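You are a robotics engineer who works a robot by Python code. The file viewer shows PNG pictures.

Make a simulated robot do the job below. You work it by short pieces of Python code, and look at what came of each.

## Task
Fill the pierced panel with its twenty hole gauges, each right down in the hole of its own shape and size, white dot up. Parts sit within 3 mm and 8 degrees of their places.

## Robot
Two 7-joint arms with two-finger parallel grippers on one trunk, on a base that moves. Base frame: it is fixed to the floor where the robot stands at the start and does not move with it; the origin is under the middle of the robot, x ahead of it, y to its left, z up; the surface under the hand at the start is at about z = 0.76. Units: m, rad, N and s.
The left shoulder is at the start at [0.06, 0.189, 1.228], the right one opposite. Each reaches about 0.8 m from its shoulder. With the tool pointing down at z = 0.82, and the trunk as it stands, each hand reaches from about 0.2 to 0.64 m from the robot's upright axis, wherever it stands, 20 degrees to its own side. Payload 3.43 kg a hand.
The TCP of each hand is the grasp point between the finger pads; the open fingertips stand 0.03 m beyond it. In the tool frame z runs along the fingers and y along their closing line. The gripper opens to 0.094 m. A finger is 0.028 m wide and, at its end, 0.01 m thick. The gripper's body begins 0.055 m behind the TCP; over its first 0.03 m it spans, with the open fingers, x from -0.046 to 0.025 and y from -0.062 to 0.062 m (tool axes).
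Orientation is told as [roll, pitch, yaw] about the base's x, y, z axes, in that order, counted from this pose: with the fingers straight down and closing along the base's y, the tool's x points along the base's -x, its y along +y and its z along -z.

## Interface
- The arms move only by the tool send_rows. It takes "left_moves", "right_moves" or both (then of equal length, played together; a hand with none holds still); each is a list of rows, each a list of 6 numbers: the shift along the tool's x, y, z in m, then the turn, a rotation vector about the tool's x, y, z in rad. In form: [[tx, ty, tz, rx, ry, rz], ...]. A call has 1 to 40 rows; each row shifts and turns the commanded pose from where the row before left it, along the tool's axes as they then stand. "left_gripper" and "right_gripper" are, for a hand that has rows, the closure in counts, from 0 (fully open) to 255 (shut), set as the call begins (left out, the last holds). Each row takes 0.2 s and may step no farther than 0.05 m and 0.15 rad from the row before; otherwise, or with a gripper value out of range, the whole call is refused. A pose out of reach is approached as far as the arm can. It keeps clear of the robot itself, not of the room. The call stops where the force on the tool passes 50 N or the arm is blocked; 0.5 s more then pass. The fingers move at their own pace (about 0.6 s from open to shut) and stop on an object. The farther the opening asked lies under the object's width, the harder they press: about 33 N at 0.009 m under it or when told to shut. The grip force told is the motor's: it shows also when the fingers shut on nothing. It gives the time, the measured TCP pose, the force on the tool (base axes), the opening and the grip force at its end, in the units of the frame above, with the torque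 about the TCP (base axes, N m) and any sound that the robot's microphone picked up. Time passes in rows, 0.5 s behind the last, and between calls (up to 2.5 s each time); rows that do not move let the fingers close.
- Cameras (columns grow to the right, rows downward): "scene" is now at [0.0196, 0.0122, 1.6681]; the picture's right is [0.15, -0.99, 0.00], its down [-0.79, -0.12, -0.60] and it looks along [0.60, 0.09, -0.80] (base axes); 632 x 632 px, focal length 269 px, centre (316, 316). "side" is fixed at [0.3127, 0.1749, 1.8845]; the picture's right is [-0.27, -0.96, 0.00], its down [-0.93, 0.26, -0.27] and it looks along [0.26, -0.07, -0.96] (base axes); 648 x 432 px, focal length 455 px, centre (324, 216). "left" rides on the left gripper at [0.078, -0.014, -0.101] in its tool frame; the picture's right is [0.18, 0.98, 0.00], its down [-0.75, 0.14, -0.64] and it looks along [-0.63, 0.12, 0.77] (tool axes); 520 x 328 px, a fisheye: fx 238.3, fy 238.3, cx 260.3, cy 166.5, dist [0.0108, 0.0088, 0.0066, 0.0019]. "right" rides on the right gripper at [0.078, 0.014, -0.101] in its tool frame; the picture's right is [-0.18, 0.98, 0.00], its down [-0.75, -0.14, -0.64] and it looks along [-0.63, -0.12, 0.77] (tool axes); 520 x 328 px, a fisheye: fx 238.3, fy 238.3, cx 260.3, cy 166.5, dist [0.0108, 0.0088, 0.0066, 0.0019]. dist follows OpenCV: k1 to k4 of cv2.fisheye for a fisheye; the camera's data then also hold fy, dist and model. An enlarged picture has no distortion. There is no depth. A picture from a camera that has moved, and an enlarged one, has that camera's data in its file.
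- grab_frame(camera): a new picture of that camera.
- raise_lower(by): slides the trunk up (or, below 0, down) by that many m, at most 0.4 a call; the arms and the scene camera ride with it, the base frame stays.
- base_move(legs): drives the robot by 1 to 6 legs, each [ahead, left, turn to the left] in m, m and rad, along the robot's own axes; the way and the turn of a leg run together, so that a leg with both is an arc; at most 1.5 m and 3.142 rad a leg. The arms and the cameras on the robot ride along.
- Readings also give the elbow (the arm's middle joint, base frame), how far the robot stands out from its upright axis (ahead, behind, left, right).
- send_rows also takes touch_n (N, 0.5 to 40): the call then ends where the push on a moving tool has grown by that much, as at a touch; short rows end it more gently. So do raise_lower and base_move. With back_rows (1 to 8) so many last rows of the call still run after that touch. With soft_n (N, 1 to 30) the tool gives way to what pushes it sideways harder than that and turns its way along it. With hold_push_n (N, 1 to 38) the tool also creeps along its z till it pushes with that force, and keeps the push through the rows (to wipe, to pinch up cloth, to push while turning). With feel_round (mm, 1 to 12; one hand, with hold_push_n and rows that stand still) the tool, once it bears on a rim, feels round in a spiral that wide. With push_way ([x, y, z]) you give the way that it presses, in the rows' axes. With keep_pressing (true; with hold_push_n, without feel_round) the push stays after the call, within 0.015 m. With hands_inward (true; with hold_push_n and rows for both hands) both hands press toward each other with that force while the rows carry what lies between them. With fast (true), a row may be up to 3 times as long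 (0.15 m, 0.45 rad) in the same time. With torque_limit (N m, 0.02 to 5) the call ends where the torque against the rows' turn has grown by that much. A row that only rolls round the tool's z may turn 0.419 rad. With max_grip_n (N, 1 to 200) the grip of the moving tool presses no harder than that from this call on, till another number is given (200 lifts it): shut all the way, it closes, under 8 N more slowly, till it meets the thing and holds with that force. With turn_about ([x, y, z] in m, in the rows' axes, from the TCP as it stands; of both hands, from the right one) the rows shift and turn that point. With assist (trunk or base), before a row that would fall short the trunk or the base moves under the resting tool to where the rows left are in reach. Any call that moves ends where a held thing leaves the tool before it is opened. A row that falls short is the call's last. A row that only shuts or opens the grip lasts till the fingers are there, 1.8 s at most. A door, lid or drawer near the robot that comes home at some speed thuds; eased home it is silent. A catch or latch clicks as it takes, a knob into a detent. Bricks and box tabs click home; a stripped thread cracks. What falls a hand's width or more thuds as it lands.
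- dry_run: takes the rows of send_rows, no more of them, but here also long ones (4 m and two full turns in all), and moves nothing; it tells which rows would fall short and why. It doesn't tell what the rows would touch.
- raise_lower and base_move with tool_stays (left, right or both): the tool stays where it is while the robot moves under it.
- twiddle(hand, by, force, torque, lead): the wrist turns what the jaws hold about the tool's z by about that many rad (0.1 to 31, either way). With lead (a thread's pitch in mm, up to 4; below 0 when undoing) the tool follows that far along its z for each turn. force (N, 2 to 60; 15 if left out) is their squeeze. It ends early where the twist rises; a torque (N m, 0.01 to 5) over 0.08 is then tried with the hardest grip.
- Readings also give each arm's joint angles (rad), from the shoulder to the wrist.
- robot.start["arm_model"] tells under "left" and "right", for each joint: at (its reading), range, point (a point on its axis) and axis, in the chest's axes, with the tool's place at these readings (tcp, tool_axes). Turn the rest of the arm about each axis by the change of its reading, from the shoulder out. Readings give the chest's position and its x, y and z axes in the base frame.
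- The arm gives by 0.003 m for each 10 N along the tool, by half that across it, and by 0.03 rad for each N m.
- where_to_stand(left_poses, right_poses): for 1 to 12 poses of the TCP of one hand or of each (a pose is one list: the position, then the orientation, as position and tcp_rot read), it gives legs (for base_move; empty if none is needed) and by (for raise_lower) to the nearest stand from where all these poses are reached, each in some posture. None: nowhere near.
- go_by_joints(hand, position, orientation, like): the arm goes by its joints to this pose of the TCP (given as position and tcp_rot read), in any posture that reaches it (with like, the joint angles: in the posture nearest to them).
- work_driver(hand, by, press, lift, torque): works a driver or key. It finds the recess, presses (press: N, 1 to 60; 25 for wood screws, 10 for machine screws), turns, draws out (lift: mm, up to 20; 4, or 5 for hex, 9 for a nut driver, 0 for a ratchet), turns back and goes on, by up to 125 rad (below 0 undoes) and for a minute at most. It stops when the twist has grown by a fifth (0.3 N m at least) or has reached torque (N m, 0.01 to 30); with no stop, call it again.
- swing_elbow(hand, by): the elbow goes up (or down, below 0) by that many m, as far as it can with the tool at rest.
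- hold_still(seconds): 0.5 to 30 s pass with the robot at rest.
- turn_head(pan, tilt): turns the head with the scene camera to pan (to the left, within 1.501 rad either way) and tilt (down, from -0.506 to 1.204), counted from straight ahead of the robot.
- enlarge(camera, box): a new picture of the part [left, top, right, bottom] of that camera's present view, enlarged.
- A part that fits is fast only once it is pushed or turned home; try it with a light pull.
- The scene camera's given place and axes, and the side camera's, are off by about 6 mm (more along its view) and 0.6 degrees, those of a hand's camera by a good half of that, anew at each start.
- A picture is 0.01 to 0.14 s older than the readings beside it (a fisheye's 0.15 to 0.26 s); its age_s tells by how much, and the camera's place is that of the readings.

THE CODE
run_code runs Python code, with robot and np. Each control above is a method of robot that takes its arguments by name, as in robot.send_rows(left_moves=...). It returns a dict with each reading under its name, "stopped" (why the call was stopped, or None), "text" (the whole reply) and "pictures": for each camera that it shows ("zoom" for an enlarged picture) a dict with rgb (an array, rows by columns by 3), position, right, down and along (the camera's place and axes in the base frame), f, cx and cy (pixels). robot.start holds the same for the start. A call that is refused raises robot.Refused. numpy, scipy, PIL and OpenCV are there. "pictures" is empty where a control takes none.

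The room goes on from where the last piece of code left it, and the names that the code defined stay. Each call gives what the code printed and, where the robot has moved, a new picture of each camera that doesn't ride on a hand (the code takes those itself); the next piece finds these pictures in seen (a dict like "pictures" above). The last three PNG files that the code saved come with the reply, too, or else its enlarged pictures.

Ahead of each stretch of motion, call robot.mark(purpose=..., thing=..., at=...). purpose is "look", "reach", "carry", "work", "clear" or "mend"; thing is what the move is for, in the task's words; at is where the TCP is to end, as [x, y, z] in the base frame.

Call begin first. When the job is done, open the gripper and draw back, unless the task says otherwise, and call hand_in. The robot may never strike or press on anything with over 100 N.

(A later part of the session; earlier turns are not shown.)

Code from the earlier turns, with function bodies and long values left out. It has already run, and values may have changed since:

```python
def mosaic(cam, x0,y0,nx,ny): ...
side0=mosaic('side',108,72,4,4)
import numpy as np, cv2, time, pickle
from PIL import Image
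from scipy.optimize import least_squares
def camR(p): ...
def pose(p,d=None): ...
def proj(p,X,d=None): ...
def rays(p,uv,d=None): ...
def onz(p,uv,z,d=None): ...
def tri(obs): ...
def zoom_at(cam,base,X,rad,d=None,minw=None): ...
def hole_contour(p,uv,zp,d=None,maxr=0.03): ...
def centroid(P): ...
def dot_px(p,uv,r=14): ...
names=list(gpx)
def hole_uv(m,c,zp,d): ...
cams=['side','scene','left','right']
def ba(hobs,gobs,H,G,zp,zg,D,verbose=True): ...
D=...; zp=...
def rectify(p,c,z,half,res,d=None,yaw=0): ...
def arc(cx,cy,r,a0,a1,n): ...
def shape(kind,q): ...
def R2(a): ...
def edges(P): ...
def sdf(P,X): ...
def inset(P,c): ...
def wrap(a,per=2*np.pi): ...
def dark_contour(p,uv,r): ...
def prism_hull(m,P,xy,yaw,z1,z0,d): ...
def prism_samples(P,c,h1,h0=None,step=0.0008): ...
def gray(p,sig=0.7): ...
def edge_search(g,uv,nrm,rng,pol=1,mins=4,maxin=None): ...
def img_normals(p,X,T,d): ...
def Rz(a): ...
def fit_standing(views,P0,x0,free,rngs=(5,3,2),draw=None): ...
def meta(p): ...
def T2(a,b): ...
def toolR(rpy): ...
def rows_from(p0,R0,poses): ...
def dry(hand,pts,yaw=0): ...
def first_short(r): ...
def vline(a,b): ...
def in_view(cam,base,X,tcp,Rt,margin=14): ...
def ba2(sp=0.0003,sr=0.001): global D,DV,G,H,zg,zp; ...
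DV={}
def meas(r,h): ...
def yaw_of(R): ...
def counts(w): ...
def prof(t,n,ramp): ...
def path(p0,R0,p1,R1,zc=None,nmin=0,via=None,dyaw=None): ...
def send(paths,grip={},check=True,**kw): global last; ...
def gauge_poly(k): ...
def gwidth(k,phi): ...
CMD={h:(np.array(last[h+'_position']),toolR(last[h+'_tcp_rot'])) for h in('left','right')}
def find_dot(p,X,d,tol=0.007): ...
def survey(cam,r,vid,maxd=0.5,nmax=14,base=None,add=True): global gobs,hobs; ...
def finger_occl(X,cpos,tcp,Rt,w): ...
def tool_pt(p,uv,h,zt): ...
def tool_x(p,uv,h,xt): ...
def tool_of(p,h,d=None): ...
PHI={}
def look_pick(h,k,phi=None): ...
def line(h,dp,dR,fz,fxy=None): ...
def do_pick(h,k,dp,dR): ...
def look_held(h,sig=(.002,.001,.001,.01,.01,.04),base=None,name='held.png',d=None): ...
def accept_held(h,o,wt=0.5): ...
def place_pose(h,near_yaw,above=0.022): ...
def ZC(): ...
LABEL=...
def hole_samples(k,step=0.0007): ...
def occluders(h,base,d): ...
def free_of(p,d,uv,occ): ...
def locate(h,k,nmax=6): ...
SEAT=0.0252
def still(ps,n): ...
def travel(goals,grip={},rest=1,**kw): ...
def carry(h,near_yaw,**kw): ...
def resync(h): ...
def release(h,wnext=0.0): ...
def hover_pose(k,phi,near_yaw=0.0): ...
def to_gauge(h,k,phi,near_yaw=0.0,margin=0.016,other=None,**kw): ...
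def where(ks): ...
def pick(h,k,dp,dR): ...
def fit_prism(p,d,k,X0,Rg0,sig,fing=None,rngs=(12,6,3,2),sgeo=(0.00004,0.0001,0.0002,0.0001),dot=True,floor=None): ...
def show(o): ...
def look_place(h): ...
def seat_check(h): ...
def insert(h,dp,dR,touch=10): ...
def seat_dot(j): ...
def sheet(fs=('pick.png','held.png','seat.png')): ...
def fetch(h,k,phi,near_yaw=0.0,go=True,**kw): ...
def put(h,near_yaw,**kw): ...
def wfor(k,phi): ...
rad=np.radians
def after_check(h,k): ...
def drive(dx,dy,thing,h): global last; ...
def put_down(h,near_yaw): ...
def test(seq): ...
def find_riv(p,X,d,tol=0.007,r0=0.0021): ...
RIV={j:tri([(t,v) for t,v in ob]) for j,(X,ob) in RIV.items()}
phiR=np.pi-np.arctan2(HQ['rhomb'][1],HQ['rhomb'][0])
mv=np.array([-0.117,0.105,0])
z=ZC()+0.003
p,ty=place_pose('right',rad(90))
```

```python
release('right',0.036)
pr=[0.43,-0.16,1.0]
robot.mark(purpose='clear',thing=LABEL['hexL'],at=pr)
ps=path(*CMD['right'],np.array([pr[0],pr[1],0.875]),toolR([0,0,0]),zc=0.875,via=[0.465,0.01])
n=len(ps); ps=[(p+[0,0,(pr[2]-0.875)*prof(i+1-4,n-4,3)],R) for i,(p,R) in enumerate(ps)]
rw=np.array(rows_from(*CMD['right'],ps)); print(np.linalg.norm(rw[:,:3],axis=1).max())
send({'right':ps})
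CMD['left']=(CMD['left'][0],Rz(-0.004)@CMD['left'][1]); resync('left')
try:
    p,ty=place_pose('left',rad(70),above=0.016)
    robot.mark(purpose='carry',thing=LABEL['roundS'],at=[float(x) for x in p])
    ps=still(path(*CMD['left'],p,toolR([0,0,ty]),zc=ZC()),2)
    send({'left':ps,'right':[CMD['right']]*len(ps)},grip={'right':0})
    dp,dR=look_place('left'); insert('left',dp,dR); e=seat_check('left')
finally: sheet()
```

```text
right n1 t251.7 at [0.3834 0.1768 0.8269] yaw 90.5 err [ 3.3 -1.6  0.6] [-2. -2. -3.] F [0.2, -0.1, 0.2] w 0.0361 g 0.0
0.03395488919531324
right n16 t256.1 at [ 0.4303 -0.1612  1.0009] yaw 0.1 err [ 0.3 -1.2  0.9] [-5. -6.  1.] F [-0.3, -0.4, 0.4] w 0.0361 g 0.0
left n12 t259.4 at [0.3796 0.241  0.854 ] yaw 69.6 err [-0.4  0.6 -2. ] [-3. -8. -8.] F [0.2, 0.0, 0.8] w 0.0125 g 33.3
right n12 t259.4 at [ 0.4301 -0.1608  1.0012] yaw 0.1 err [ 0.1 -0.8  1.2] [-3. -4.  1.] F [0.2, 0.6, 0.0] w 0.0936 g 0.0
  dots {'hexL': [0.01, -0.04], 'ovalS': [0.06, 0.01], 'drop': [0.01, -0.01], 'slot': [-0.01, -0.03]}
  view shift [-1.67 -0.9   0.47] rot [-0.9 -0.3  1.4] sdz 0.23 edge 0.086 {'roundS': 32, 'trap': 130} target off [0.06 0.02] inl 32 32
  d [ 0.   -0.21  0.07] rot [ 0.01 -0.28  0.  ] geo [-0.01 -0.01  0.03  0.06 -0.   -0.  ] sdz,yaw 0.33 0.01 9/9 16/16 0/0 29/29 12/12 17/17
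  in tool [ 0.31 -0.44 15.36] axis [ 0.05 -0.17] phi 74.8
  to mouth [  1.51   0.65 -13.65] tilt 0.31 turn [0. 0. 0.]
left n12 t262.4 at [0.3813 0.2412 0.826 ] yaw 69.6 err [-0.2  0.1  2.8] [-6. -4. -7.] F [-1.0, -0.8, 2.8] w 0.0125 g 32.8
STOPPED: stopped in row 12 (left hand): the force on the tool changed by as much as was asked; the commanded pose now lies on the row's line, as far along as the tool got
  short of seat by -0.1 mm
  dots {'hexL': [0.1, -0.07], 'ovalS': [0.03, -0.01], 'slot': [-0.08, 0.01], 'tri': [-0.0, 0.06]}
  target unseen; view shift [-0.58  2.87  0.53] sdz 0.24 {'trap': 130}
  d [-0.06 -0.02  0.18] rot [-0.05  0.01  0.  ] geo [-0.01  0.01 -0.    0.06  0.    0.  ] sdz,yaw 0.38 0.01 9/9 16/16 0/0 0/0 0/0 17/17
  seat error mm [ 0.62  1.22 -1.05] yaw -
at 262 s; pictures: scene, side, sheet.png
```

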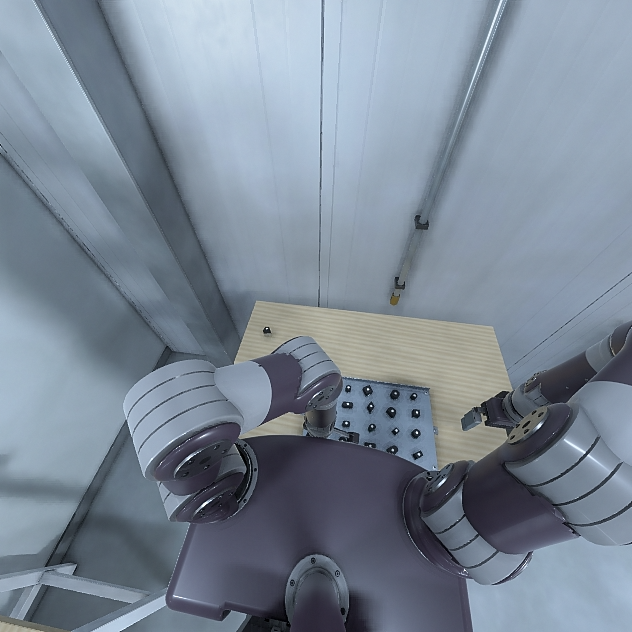

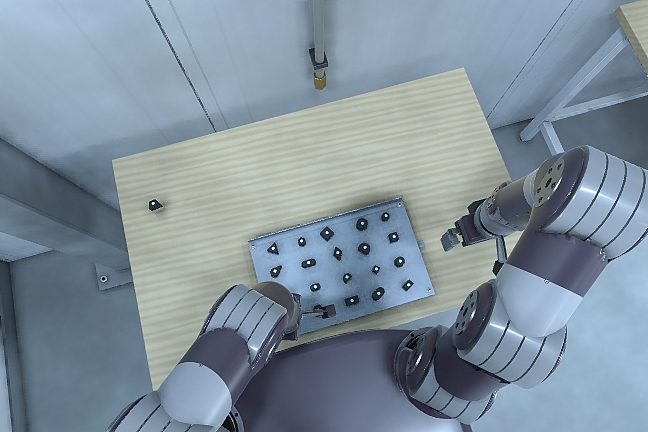

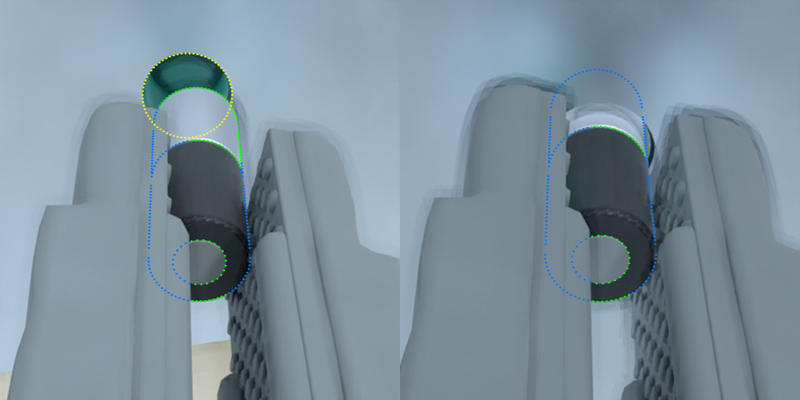

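```python
try:
    release('left',wfor('trap',rad(90))); o=after_check('left','roundS')
    if o['X'][2]-zp-SEAT>0.0012: raise RuntimeError('roundS high')
    CMD['left']=(CMD['left'][0],Rz(-0.005)@CMD['left'][1])
    fetch('left','trap',rad(90),near_yaw=rad(100))
    put('left',rad(45))
finally: sheet()
```

```text
left n1 t263.0 at [0.3814 0.2437 0.8258] yaw 69.6 err [-0.1  2.6 -2.2] [ -2. -12.  -7.] F [-0.6, 0.2, -1.0] w 0.0335 g 0.0
  dots {'roundS': [0.4, 0.39], 'hexL': [0.03, -0.13], 'ovalS': [0.04, -0.07], 'slot': [-0.08, -0.08], 'tri': [-0.01, 0.12]}
  target unseen; view shift [-1.08  1.46 -0.62] sdz 0.27 {'trap': 48}
  d [ 0.42  0.55 -0.21] rot [ 0.11 -0.02  0.  ] geo [ 0.01 -0.02 -0.   -0.01  0.    0.01] sdz,yaw 0.46 0.01 38/38 30/32 34/40 0/0 1/2 28/28
  released: seat error mm [ 0.42  0.55 -0.21]
left n17 t267.4 at [0.7454 0.5018 0.8524] yaw 99.5 err [-0.2  0.7  2. ] [-3. -6.  2.] F [0.9, 0.0, 0.6] w 0.0335 g 0.1
  d [ 1.09 -2.83  0.87] rot [ 0.06 -0.   -0.14] geo [-0.01 -0.05 -0.02 -0.05 -0.08  0.09] sdz,yaw 0.42 0.08 76/76 53/53 37/40 53/53 0/0 28/28
  move [  1.7  -2.  -32.7] turn [ 0.42  0.32 -0.38] width 17.9
left n4 t268.5 at [0.7461 0.4975 0.8196] yaw 99.1 err [-1.2 -1.6  1.9] [-4. -6.  1.] F [1.3, -0.4, 0.7] w 0.0335 g 0.1
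left n1 t269.1 at [0.7458 0.499  0.8213] yaw 99.1 err [-1.5 -0.1  3.6] [-4. -6.  1.] F [-0.2, -0.3, 0.5] w 0.0173 g 33.1
  d [ 0.19  1.35 -1.  ] rot [0.01 0.01 0.19] geo [ 0.01 -0.03 -0.01 -0.07  0.    0.  ] sdz,yaw 0.38 0.22 15/15 23/23 5/5 36/36 0/0 26/26
  in tool [-1.3  0.6 16.7] axis [0.06 0.  ] phi 89.81
left n18 t273.4 at [0.4357 0.2454 0.8539] yaw 45.7 err [ 2.1 -0.8 -3. ] [-5. -9.  5.] F [-0.5, 0.5, -0.1] w 0.0173 g 32.7
  dots {'roundS': [0.31, 0.55], 'drop': [0.17, 0.02], 'ovalS': [-0.03, -0.06], 'slot': [-0.03, -0.09], 'hexS': [-0.1, 0.01], 'rhomb': [0.45, 0.15], 'fl': [-0.01, -0.19]}
  view shift [-1.6   0.6  -0.85] rot [-0.1  0.8 -1.9] sdz 0.19 edge 0.072 {'trap': 42} target off [-0.02  0.03] inl 42 42
  d [ 0.16 -0.04 -0.41] rot [ 0.18 -0.12  0.14] geo [ 0.03 -0.08  0.04 -0.03  0.    0.  ] sdz,yaw 0.28 0.2 15/15 23/23 7/7 36/36 0/0 24/24
  in tool [-1.11  0.4  16.71] axis [ 0.28 -0.04] phi 89.86
  to mouth [ -1.52   1.7  -11.82] tilt 0.31 turn [ 0.    0.   -0.34]
left n12 t276.0 at [0.4335 0.2462 0.8291] yaw 45.3 err [ 1.4 -1.7  3.2] [-4. -8.  4.] F [-1.9, -0.6, -0.3] w 0.0173 g 33.1
STOPPED: stopped in row 10 (left hand): the force on the tool changed by as much as was asked; the commanded pose now lies on the row's line, as far along as the tool got
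  short of seat by 1.2 mm
  dots {'roundS': [0.26, 0.66], 'ovalS': [-0.05, 0.02], 'slot': [0.01, -0.06], 'hexS': [0.02, 0.03], 'fl': [-0.04, -0.08]}
  target unseen; view shift [0.19 1.08 0.05] sdz 0.19 {}
  d [ 0.07  0.15 -0.2 ] rot [0.24 0.24 0.4 ] geo [ 0.01 -0.02  0.   -0.04  0.    0.  ] sdz,yaw 0.31 0.31 15/15 23/23 7/7 0/0 0/0 24/24
  seat error mm [-0.23  0.54  1.04] yaw 0.28
Traceback (most recent call last):
  File "code74", line 6, in <module>
    put('left',rad(45))
    ~~~^^^^^^^^^^^^^^^^
RuntimeError: not seated
at 276 s; pictures: scene, side, sheet.png
```

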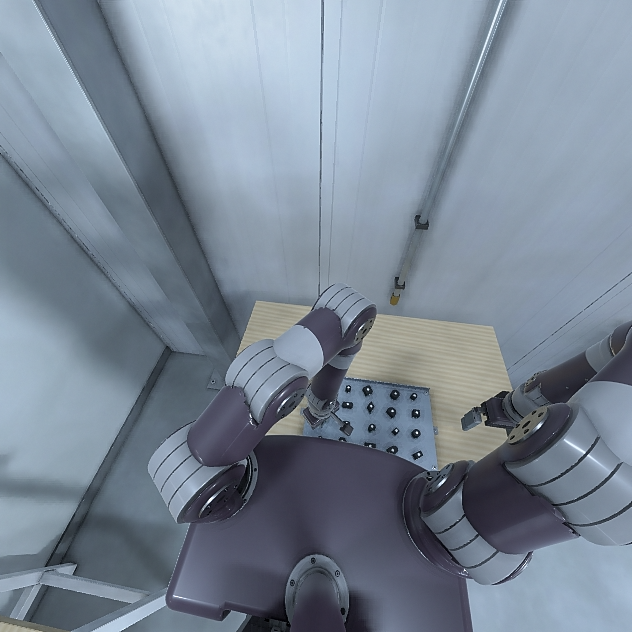

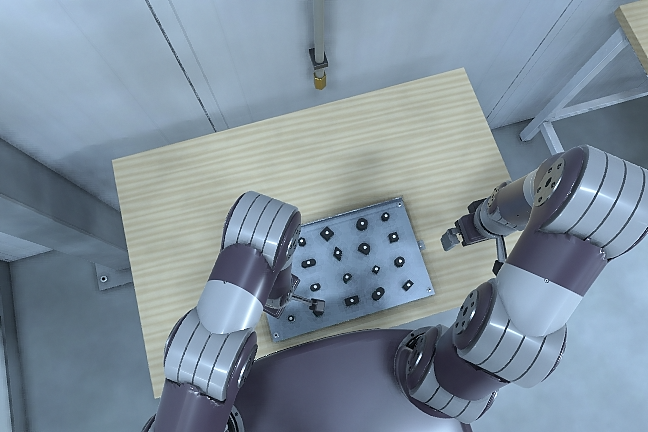

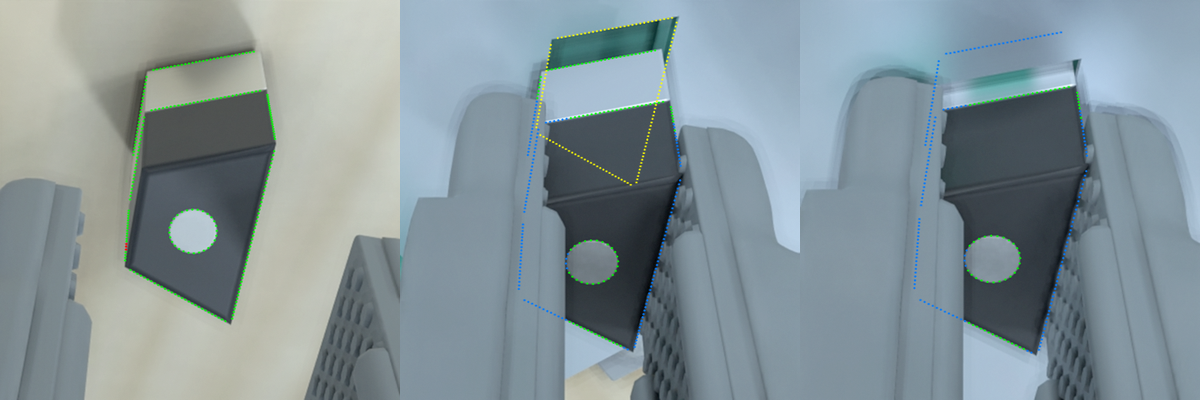

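```python
release('left',0.036); o=after_check('left','trap')
```

```text
left n1 t276.8 at [0.433  0.2474 0.8273] yaw 45.4 err [ 0.9 -0.5 -4.8] [-2. -8.  5.] F [-0.4, 0.0, -0.1] w 0.0361 g 0.1
  dots {'trap': [0.16, 0.78], 'roundS': [0.26, 0.61], 'ovalS': [-0.07, -0.03], 'slot': [-0.04, -0.1], 'hexS': [0.02, 0.06], 'fl': [-0.02, -0.11]}
  target unseen; view shift [0.72 1.48 0.17] sdz 0.19 {}
  d [-0.08  0.42  0.73] rot [ 0.48 -0.17 -0.23] geo [-0.01 -0.04 -0.   -0.03 -0.01  0.06] sdz,yaw 0.31 0.08 76/76 53/53 38/40 0/0 0/0 28/28
  released: seat error mm [-0.08  0.42  0.73]
at 277 s; pictures: scene, side, seat.png
```

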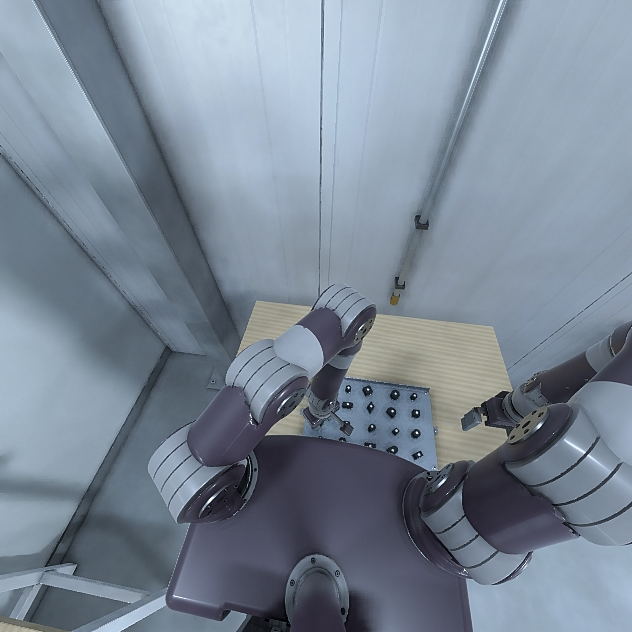

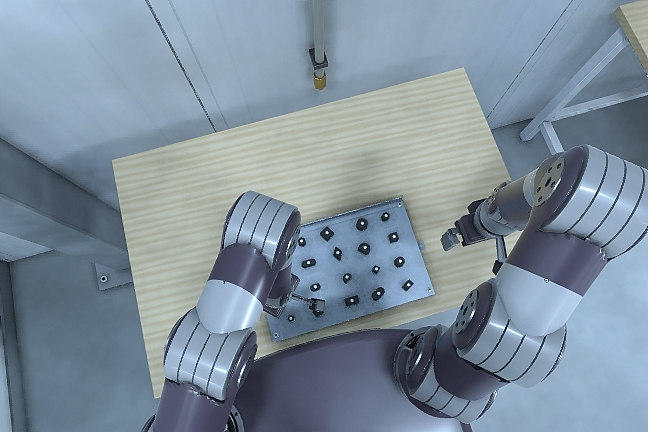

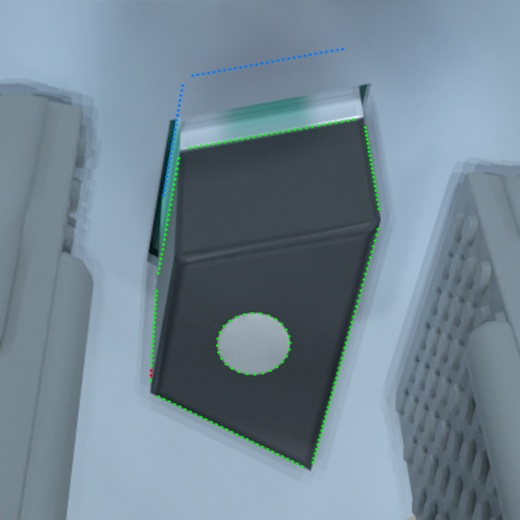

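```python
pl=np.array([0.46,0.40,1.0])
robot.mark(purpose='clear',thing=LABEL['trap'],at=[float(x) for x in pl])
send({'left':line('left',np.array([0,0,0.045]),np.eye(3),[.25,.65,1])})
p0,R0_=CMD['left']; n=9
ps=[(p0+(pl-p0)*prof(i+1,n,2),toolR([0,0,yaw_of(R0_)*(1-prof(i+1,n,2))])) for i in range(n)]
send({'left':still(ps,2)},grip={'left':0})
# final survey
Lf=robot.grab_frame(camera='left')['pictures']['left']; Rf=robot.grab_frame(camera='right')['pictures']['right']
sc=robot.grab_frame(camera='scene')['pictures']['scene']
OB=[]
for cam,base in(('left',Lf),('right',Rf),('side',side0),('scene',sc)):
    for k in names+list(RIV):
        X=RIV[k] if k in RIV else seat_dot(k)
        if cam in('left','right') and not in_view(cam,base,X,*tool_of(base,cam),6): continue
        p=zoom_at(cam,base,X,0.02,D[cam],minw=22)
        u=find_riv(p,X,D[cam]) if k in RIV else find_dot(p,X,D[cam],tol=0.008)
        if u is not None: OB.append((cam,k,meta(p),u))
print({c:[o[1] for o in OB if o[0]==c] for c in cams})
z=robot.enlarge(camera='side',box=[240,192,446,348])['pictures']['zoom']
Image.fromarray(z['rgb']).resize((1296,864),Image.BICUBIC).save('final.png')
```

```text
left n3 t277.7 at [0.4341 0.2478 0.8752] yaw 45.3 err [1.1 0.4 2.9] [-1. -7.  4.] F [-0.3, 0.6, -0.5] w 0.0361 g 0.0
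left n11 t280.2 at [0.4611 0.3996 1.0016] yaw 0.2 err [ 1.1 -0.4  1.6] [ -1. -14.   4.] F [1.2, -0.3, -0.1] w 0.0937 g 0.1
{'side': ['roundS', 'sqM', 'drop', 'ovalL', 'dS', 'tri', 'ovalS', 'rhomb', 'hexS', 'sqS', 'hexL', 'sqL', 'rectL', 'roundM', 'slot', 'trap', 'roundL', 'dL', 'roundXL', 'rectS', 'fr', 'br', 'bl', 'fl'], 'scene': ['sqM', 'drop', 'ovalL', 'dS', 'tri', 'ovalS', 'rhomb', 'hexS', 'sqS', 'sqL', 'roundM', 'slot', 'trap', 'roundL', 'dL', 'roundXL', 'rectS', 'fr', 'br', 'bl'], 'left': ['drop', 'dS', 'tri', 'ovalS', 'rhomb', 'hexS', 'sqL', 'slot', 'trap', 'dL', 'roundXL'], 'right': ['sqM', 'ovalL', 'dS', 'tri', 'ovalS', 'rhomb', 'hexS', 'sqS', 'sqL', 'rectL', 'slot', 'roundL', 'dL', 'roundXL', 'rectS', 'br', 'bl']}
at 280 s; pictures: scene, side, final.png
```

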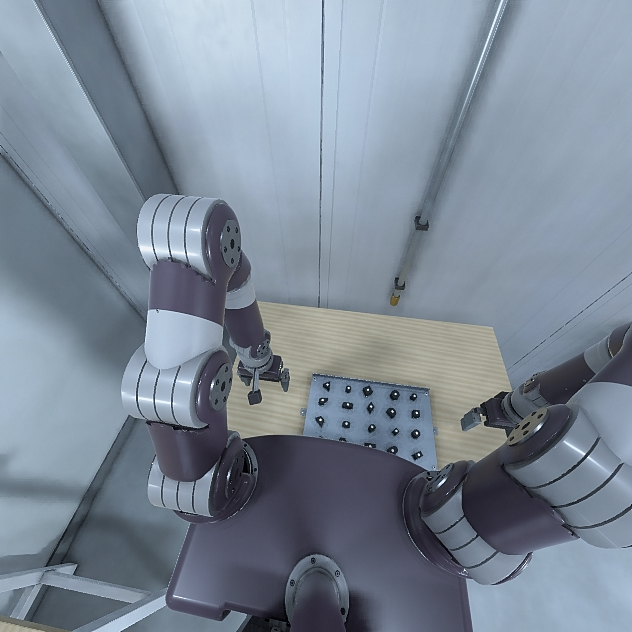

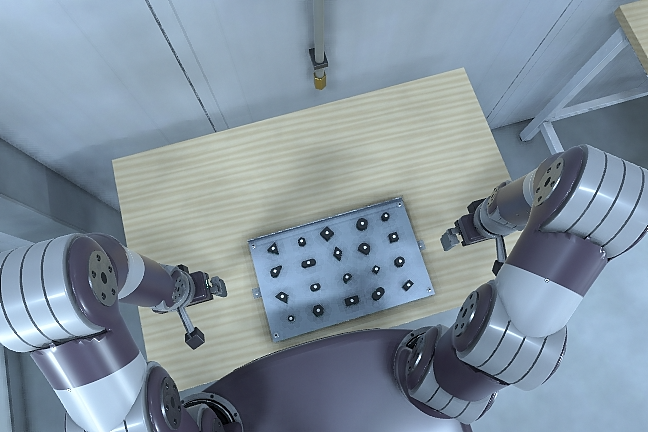

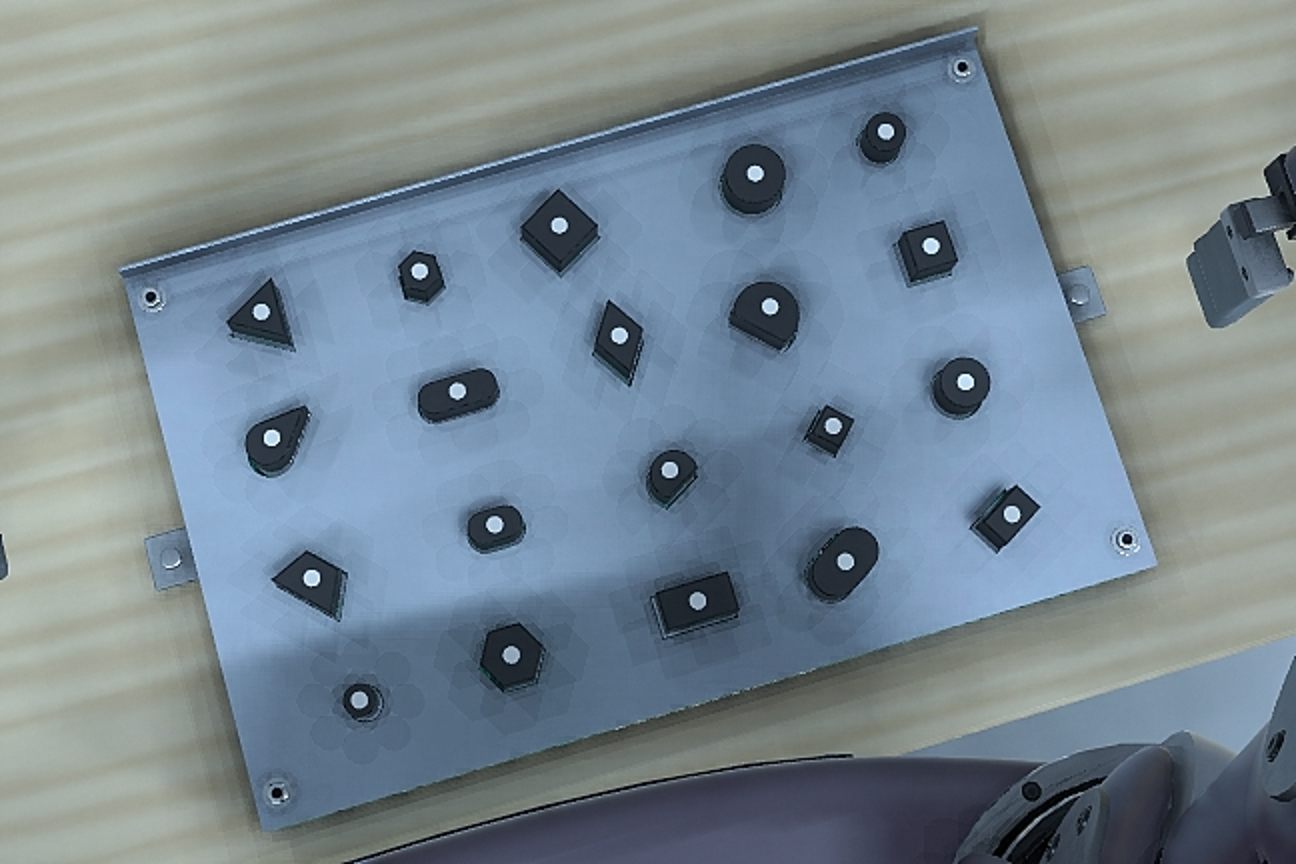

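```python
for cam,base,ks in(('left',Lf,['roundS','hexL']),('right',Rf,['roundS','hexL','trap'])):
    for k in ks:
        try:
            X=seat_dot(k); p=zoom_at(cam,base,X,0.02,D[cam],minw=22); u=find_dot(p,X,D[cam],tol=0.008)
            if u is not None: OB.append((cam,k,meta(p),u))
        except Exception as e: print(cam,k,'n/a')
mc=['left','right','scene']
def un(x): return {**{c:D[c]+x[6*i:6*i+6] for i,c in enumerate(mc)},'side':D['side']+DV['side0']},{**RIV,**{k:seat_dot(k)+x[18+3*i:21+3*i] for i,k in enumerate(names)}}
def f(x):
    dd,P=un(x); return np.r_[np.concatenate([(proj(m,P[k],dd[c])-u)/0.25 for c,k,m,u in OB]),x[:18]/0.004,x[18:]/0.003]
s_=least_squares(f,np.zeros(78),x_scale=1e-3,loss='soft_l1'); dd,P=un(s_.x); sd=np.sqrt(np.diag(np.linalg.inv(s_.jac.T@s_.jac)))
print('rms px',(s_.fun[:2*len(OB)]*0.25).std().round(2))
for i,k in enumerate(names): print(f'{k:8s}',sum(o[1]==k for o in OB),'views  dx,dy,dz mm',((P[k]-seat_dot(k))*1000).round(2),'+-',(sd[20+3*i]*1000).round(2))
print('panel moved mm',{o[1]:((onz(o[2],o[3],RIV[o[1]][2],dd['side'])-RIV[o[1]])[:2]*1000).round(2).tolist() for o in OB if o[0]=='side' and o[1] in RIV})
z=zoom_at('scene',sc,np.r_[0.465,0.095,zp],0,D['scene']); z=robot.enlarge(camera='scene',box=[298,350,442,480])['pictures']['zoom']
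```

```text
rms px 0.1
roundS   2 views  dx,dy,dz mm [0.36 0.47 0.42] +- 0.4
sqM      3 views  dx,dy,dz mm [-0.15 -0.1   0.82] +- 0.24
drop     3 views  dx,dy,dz mm [ 0.62 -1.08  0.46] +- 0.28
ovalL    3 views  dx,dy,dz mm [-0.27  0.5   0.22] +- 0.4
dS       4 views  dx,dy,dz mm [0.6  0.21 0.38] +- 0.31
tri      4 views  dx,dy,dz mm [ 0.7  -0.36  0.54] +- 0.12
ovalS    4 views  dx,dy,dz mm [0.2  0.11 0.43] +- 0.3
rhomb    4 views  dx,dy,dz mm [ 0.58 -0.    0.36] +- 0.21
hexS     4 views  dx,dy,dz mm [-0.47 -0.08  0.47] +- 0.13
sqS      3 views  dx,dy,dz mm [-0.4   0.08  0.29] +- 0.32
hexL     3 views  dx,dy,dz mm [-0.09 -0.06  0.39] +- 0.39
sqL      4 views  dx,dy,dz mm [-0.03  0.43  0.48] +- 0.13
rectL    2 views  dx,dy,dz mm [ 0.36 -0.34  0.24] +- 0.42
roundM   2 views  dx,dy,dz mm [-0.22 -0.25  0.17] +- 0.85
slot     4 views  dx,dy,dz mm [-0.61 -0.19  0.45] +- 0.2
trap     4 views  dx,dy,dz mm [0.16 0.59 0.5 ] +- 0.29
roundL   3 views  dx,dy,dz mm [0.34 0.06 0.26] +- 0.3
dL       4 views  dx,dy,dz mm [0.02 0.68 0.36] +- 0.23
roundXL  4 views  dx,dy,dz mm [0.05 0.15 0.45] +- 0.15
rectS    3 views  dx,dy,dz mm [-0.07 -0.2   0.13] +- 0.37
panel moved mm {'fr': [-0.03, -0.07], 'br': [0.0, 0.01], 'bl': [0.05, 0.03], 'fl': [-0.09, -0.06]}
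at 280 s; pictures: 1129_zoom.png, 1130_zoom.png, 1131_zoom.png
```

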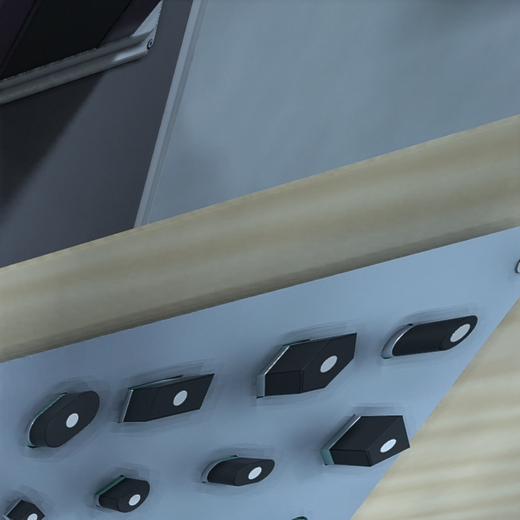

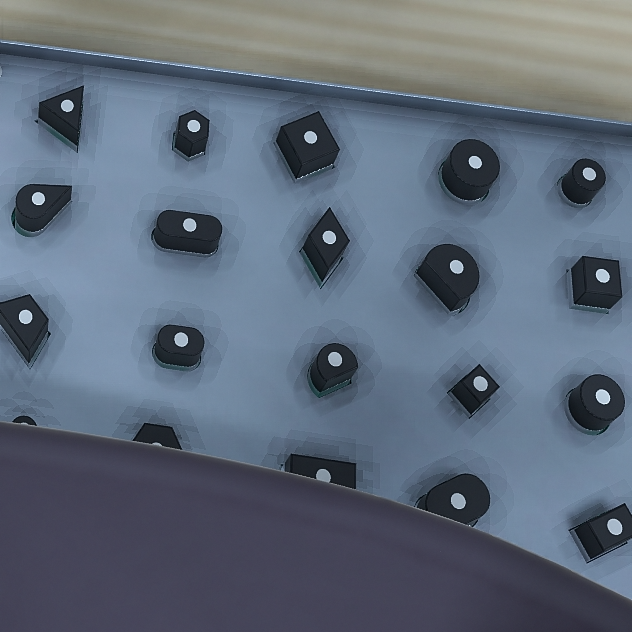

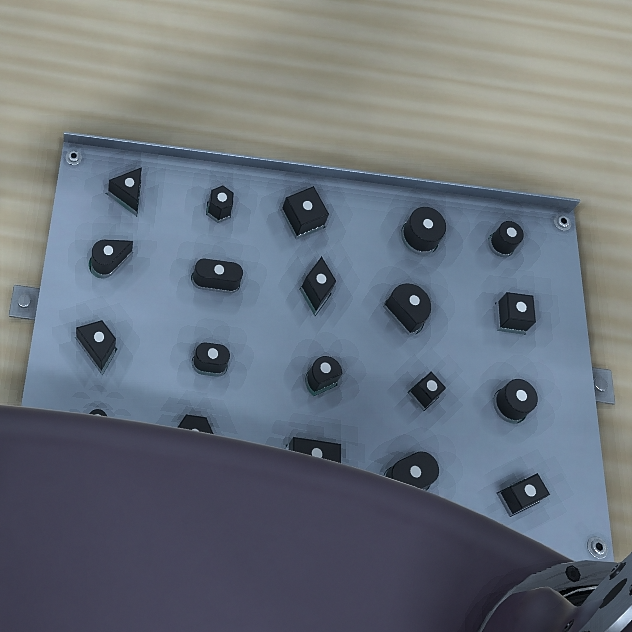

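Request:
hand_in()

```text
Handed in.
```

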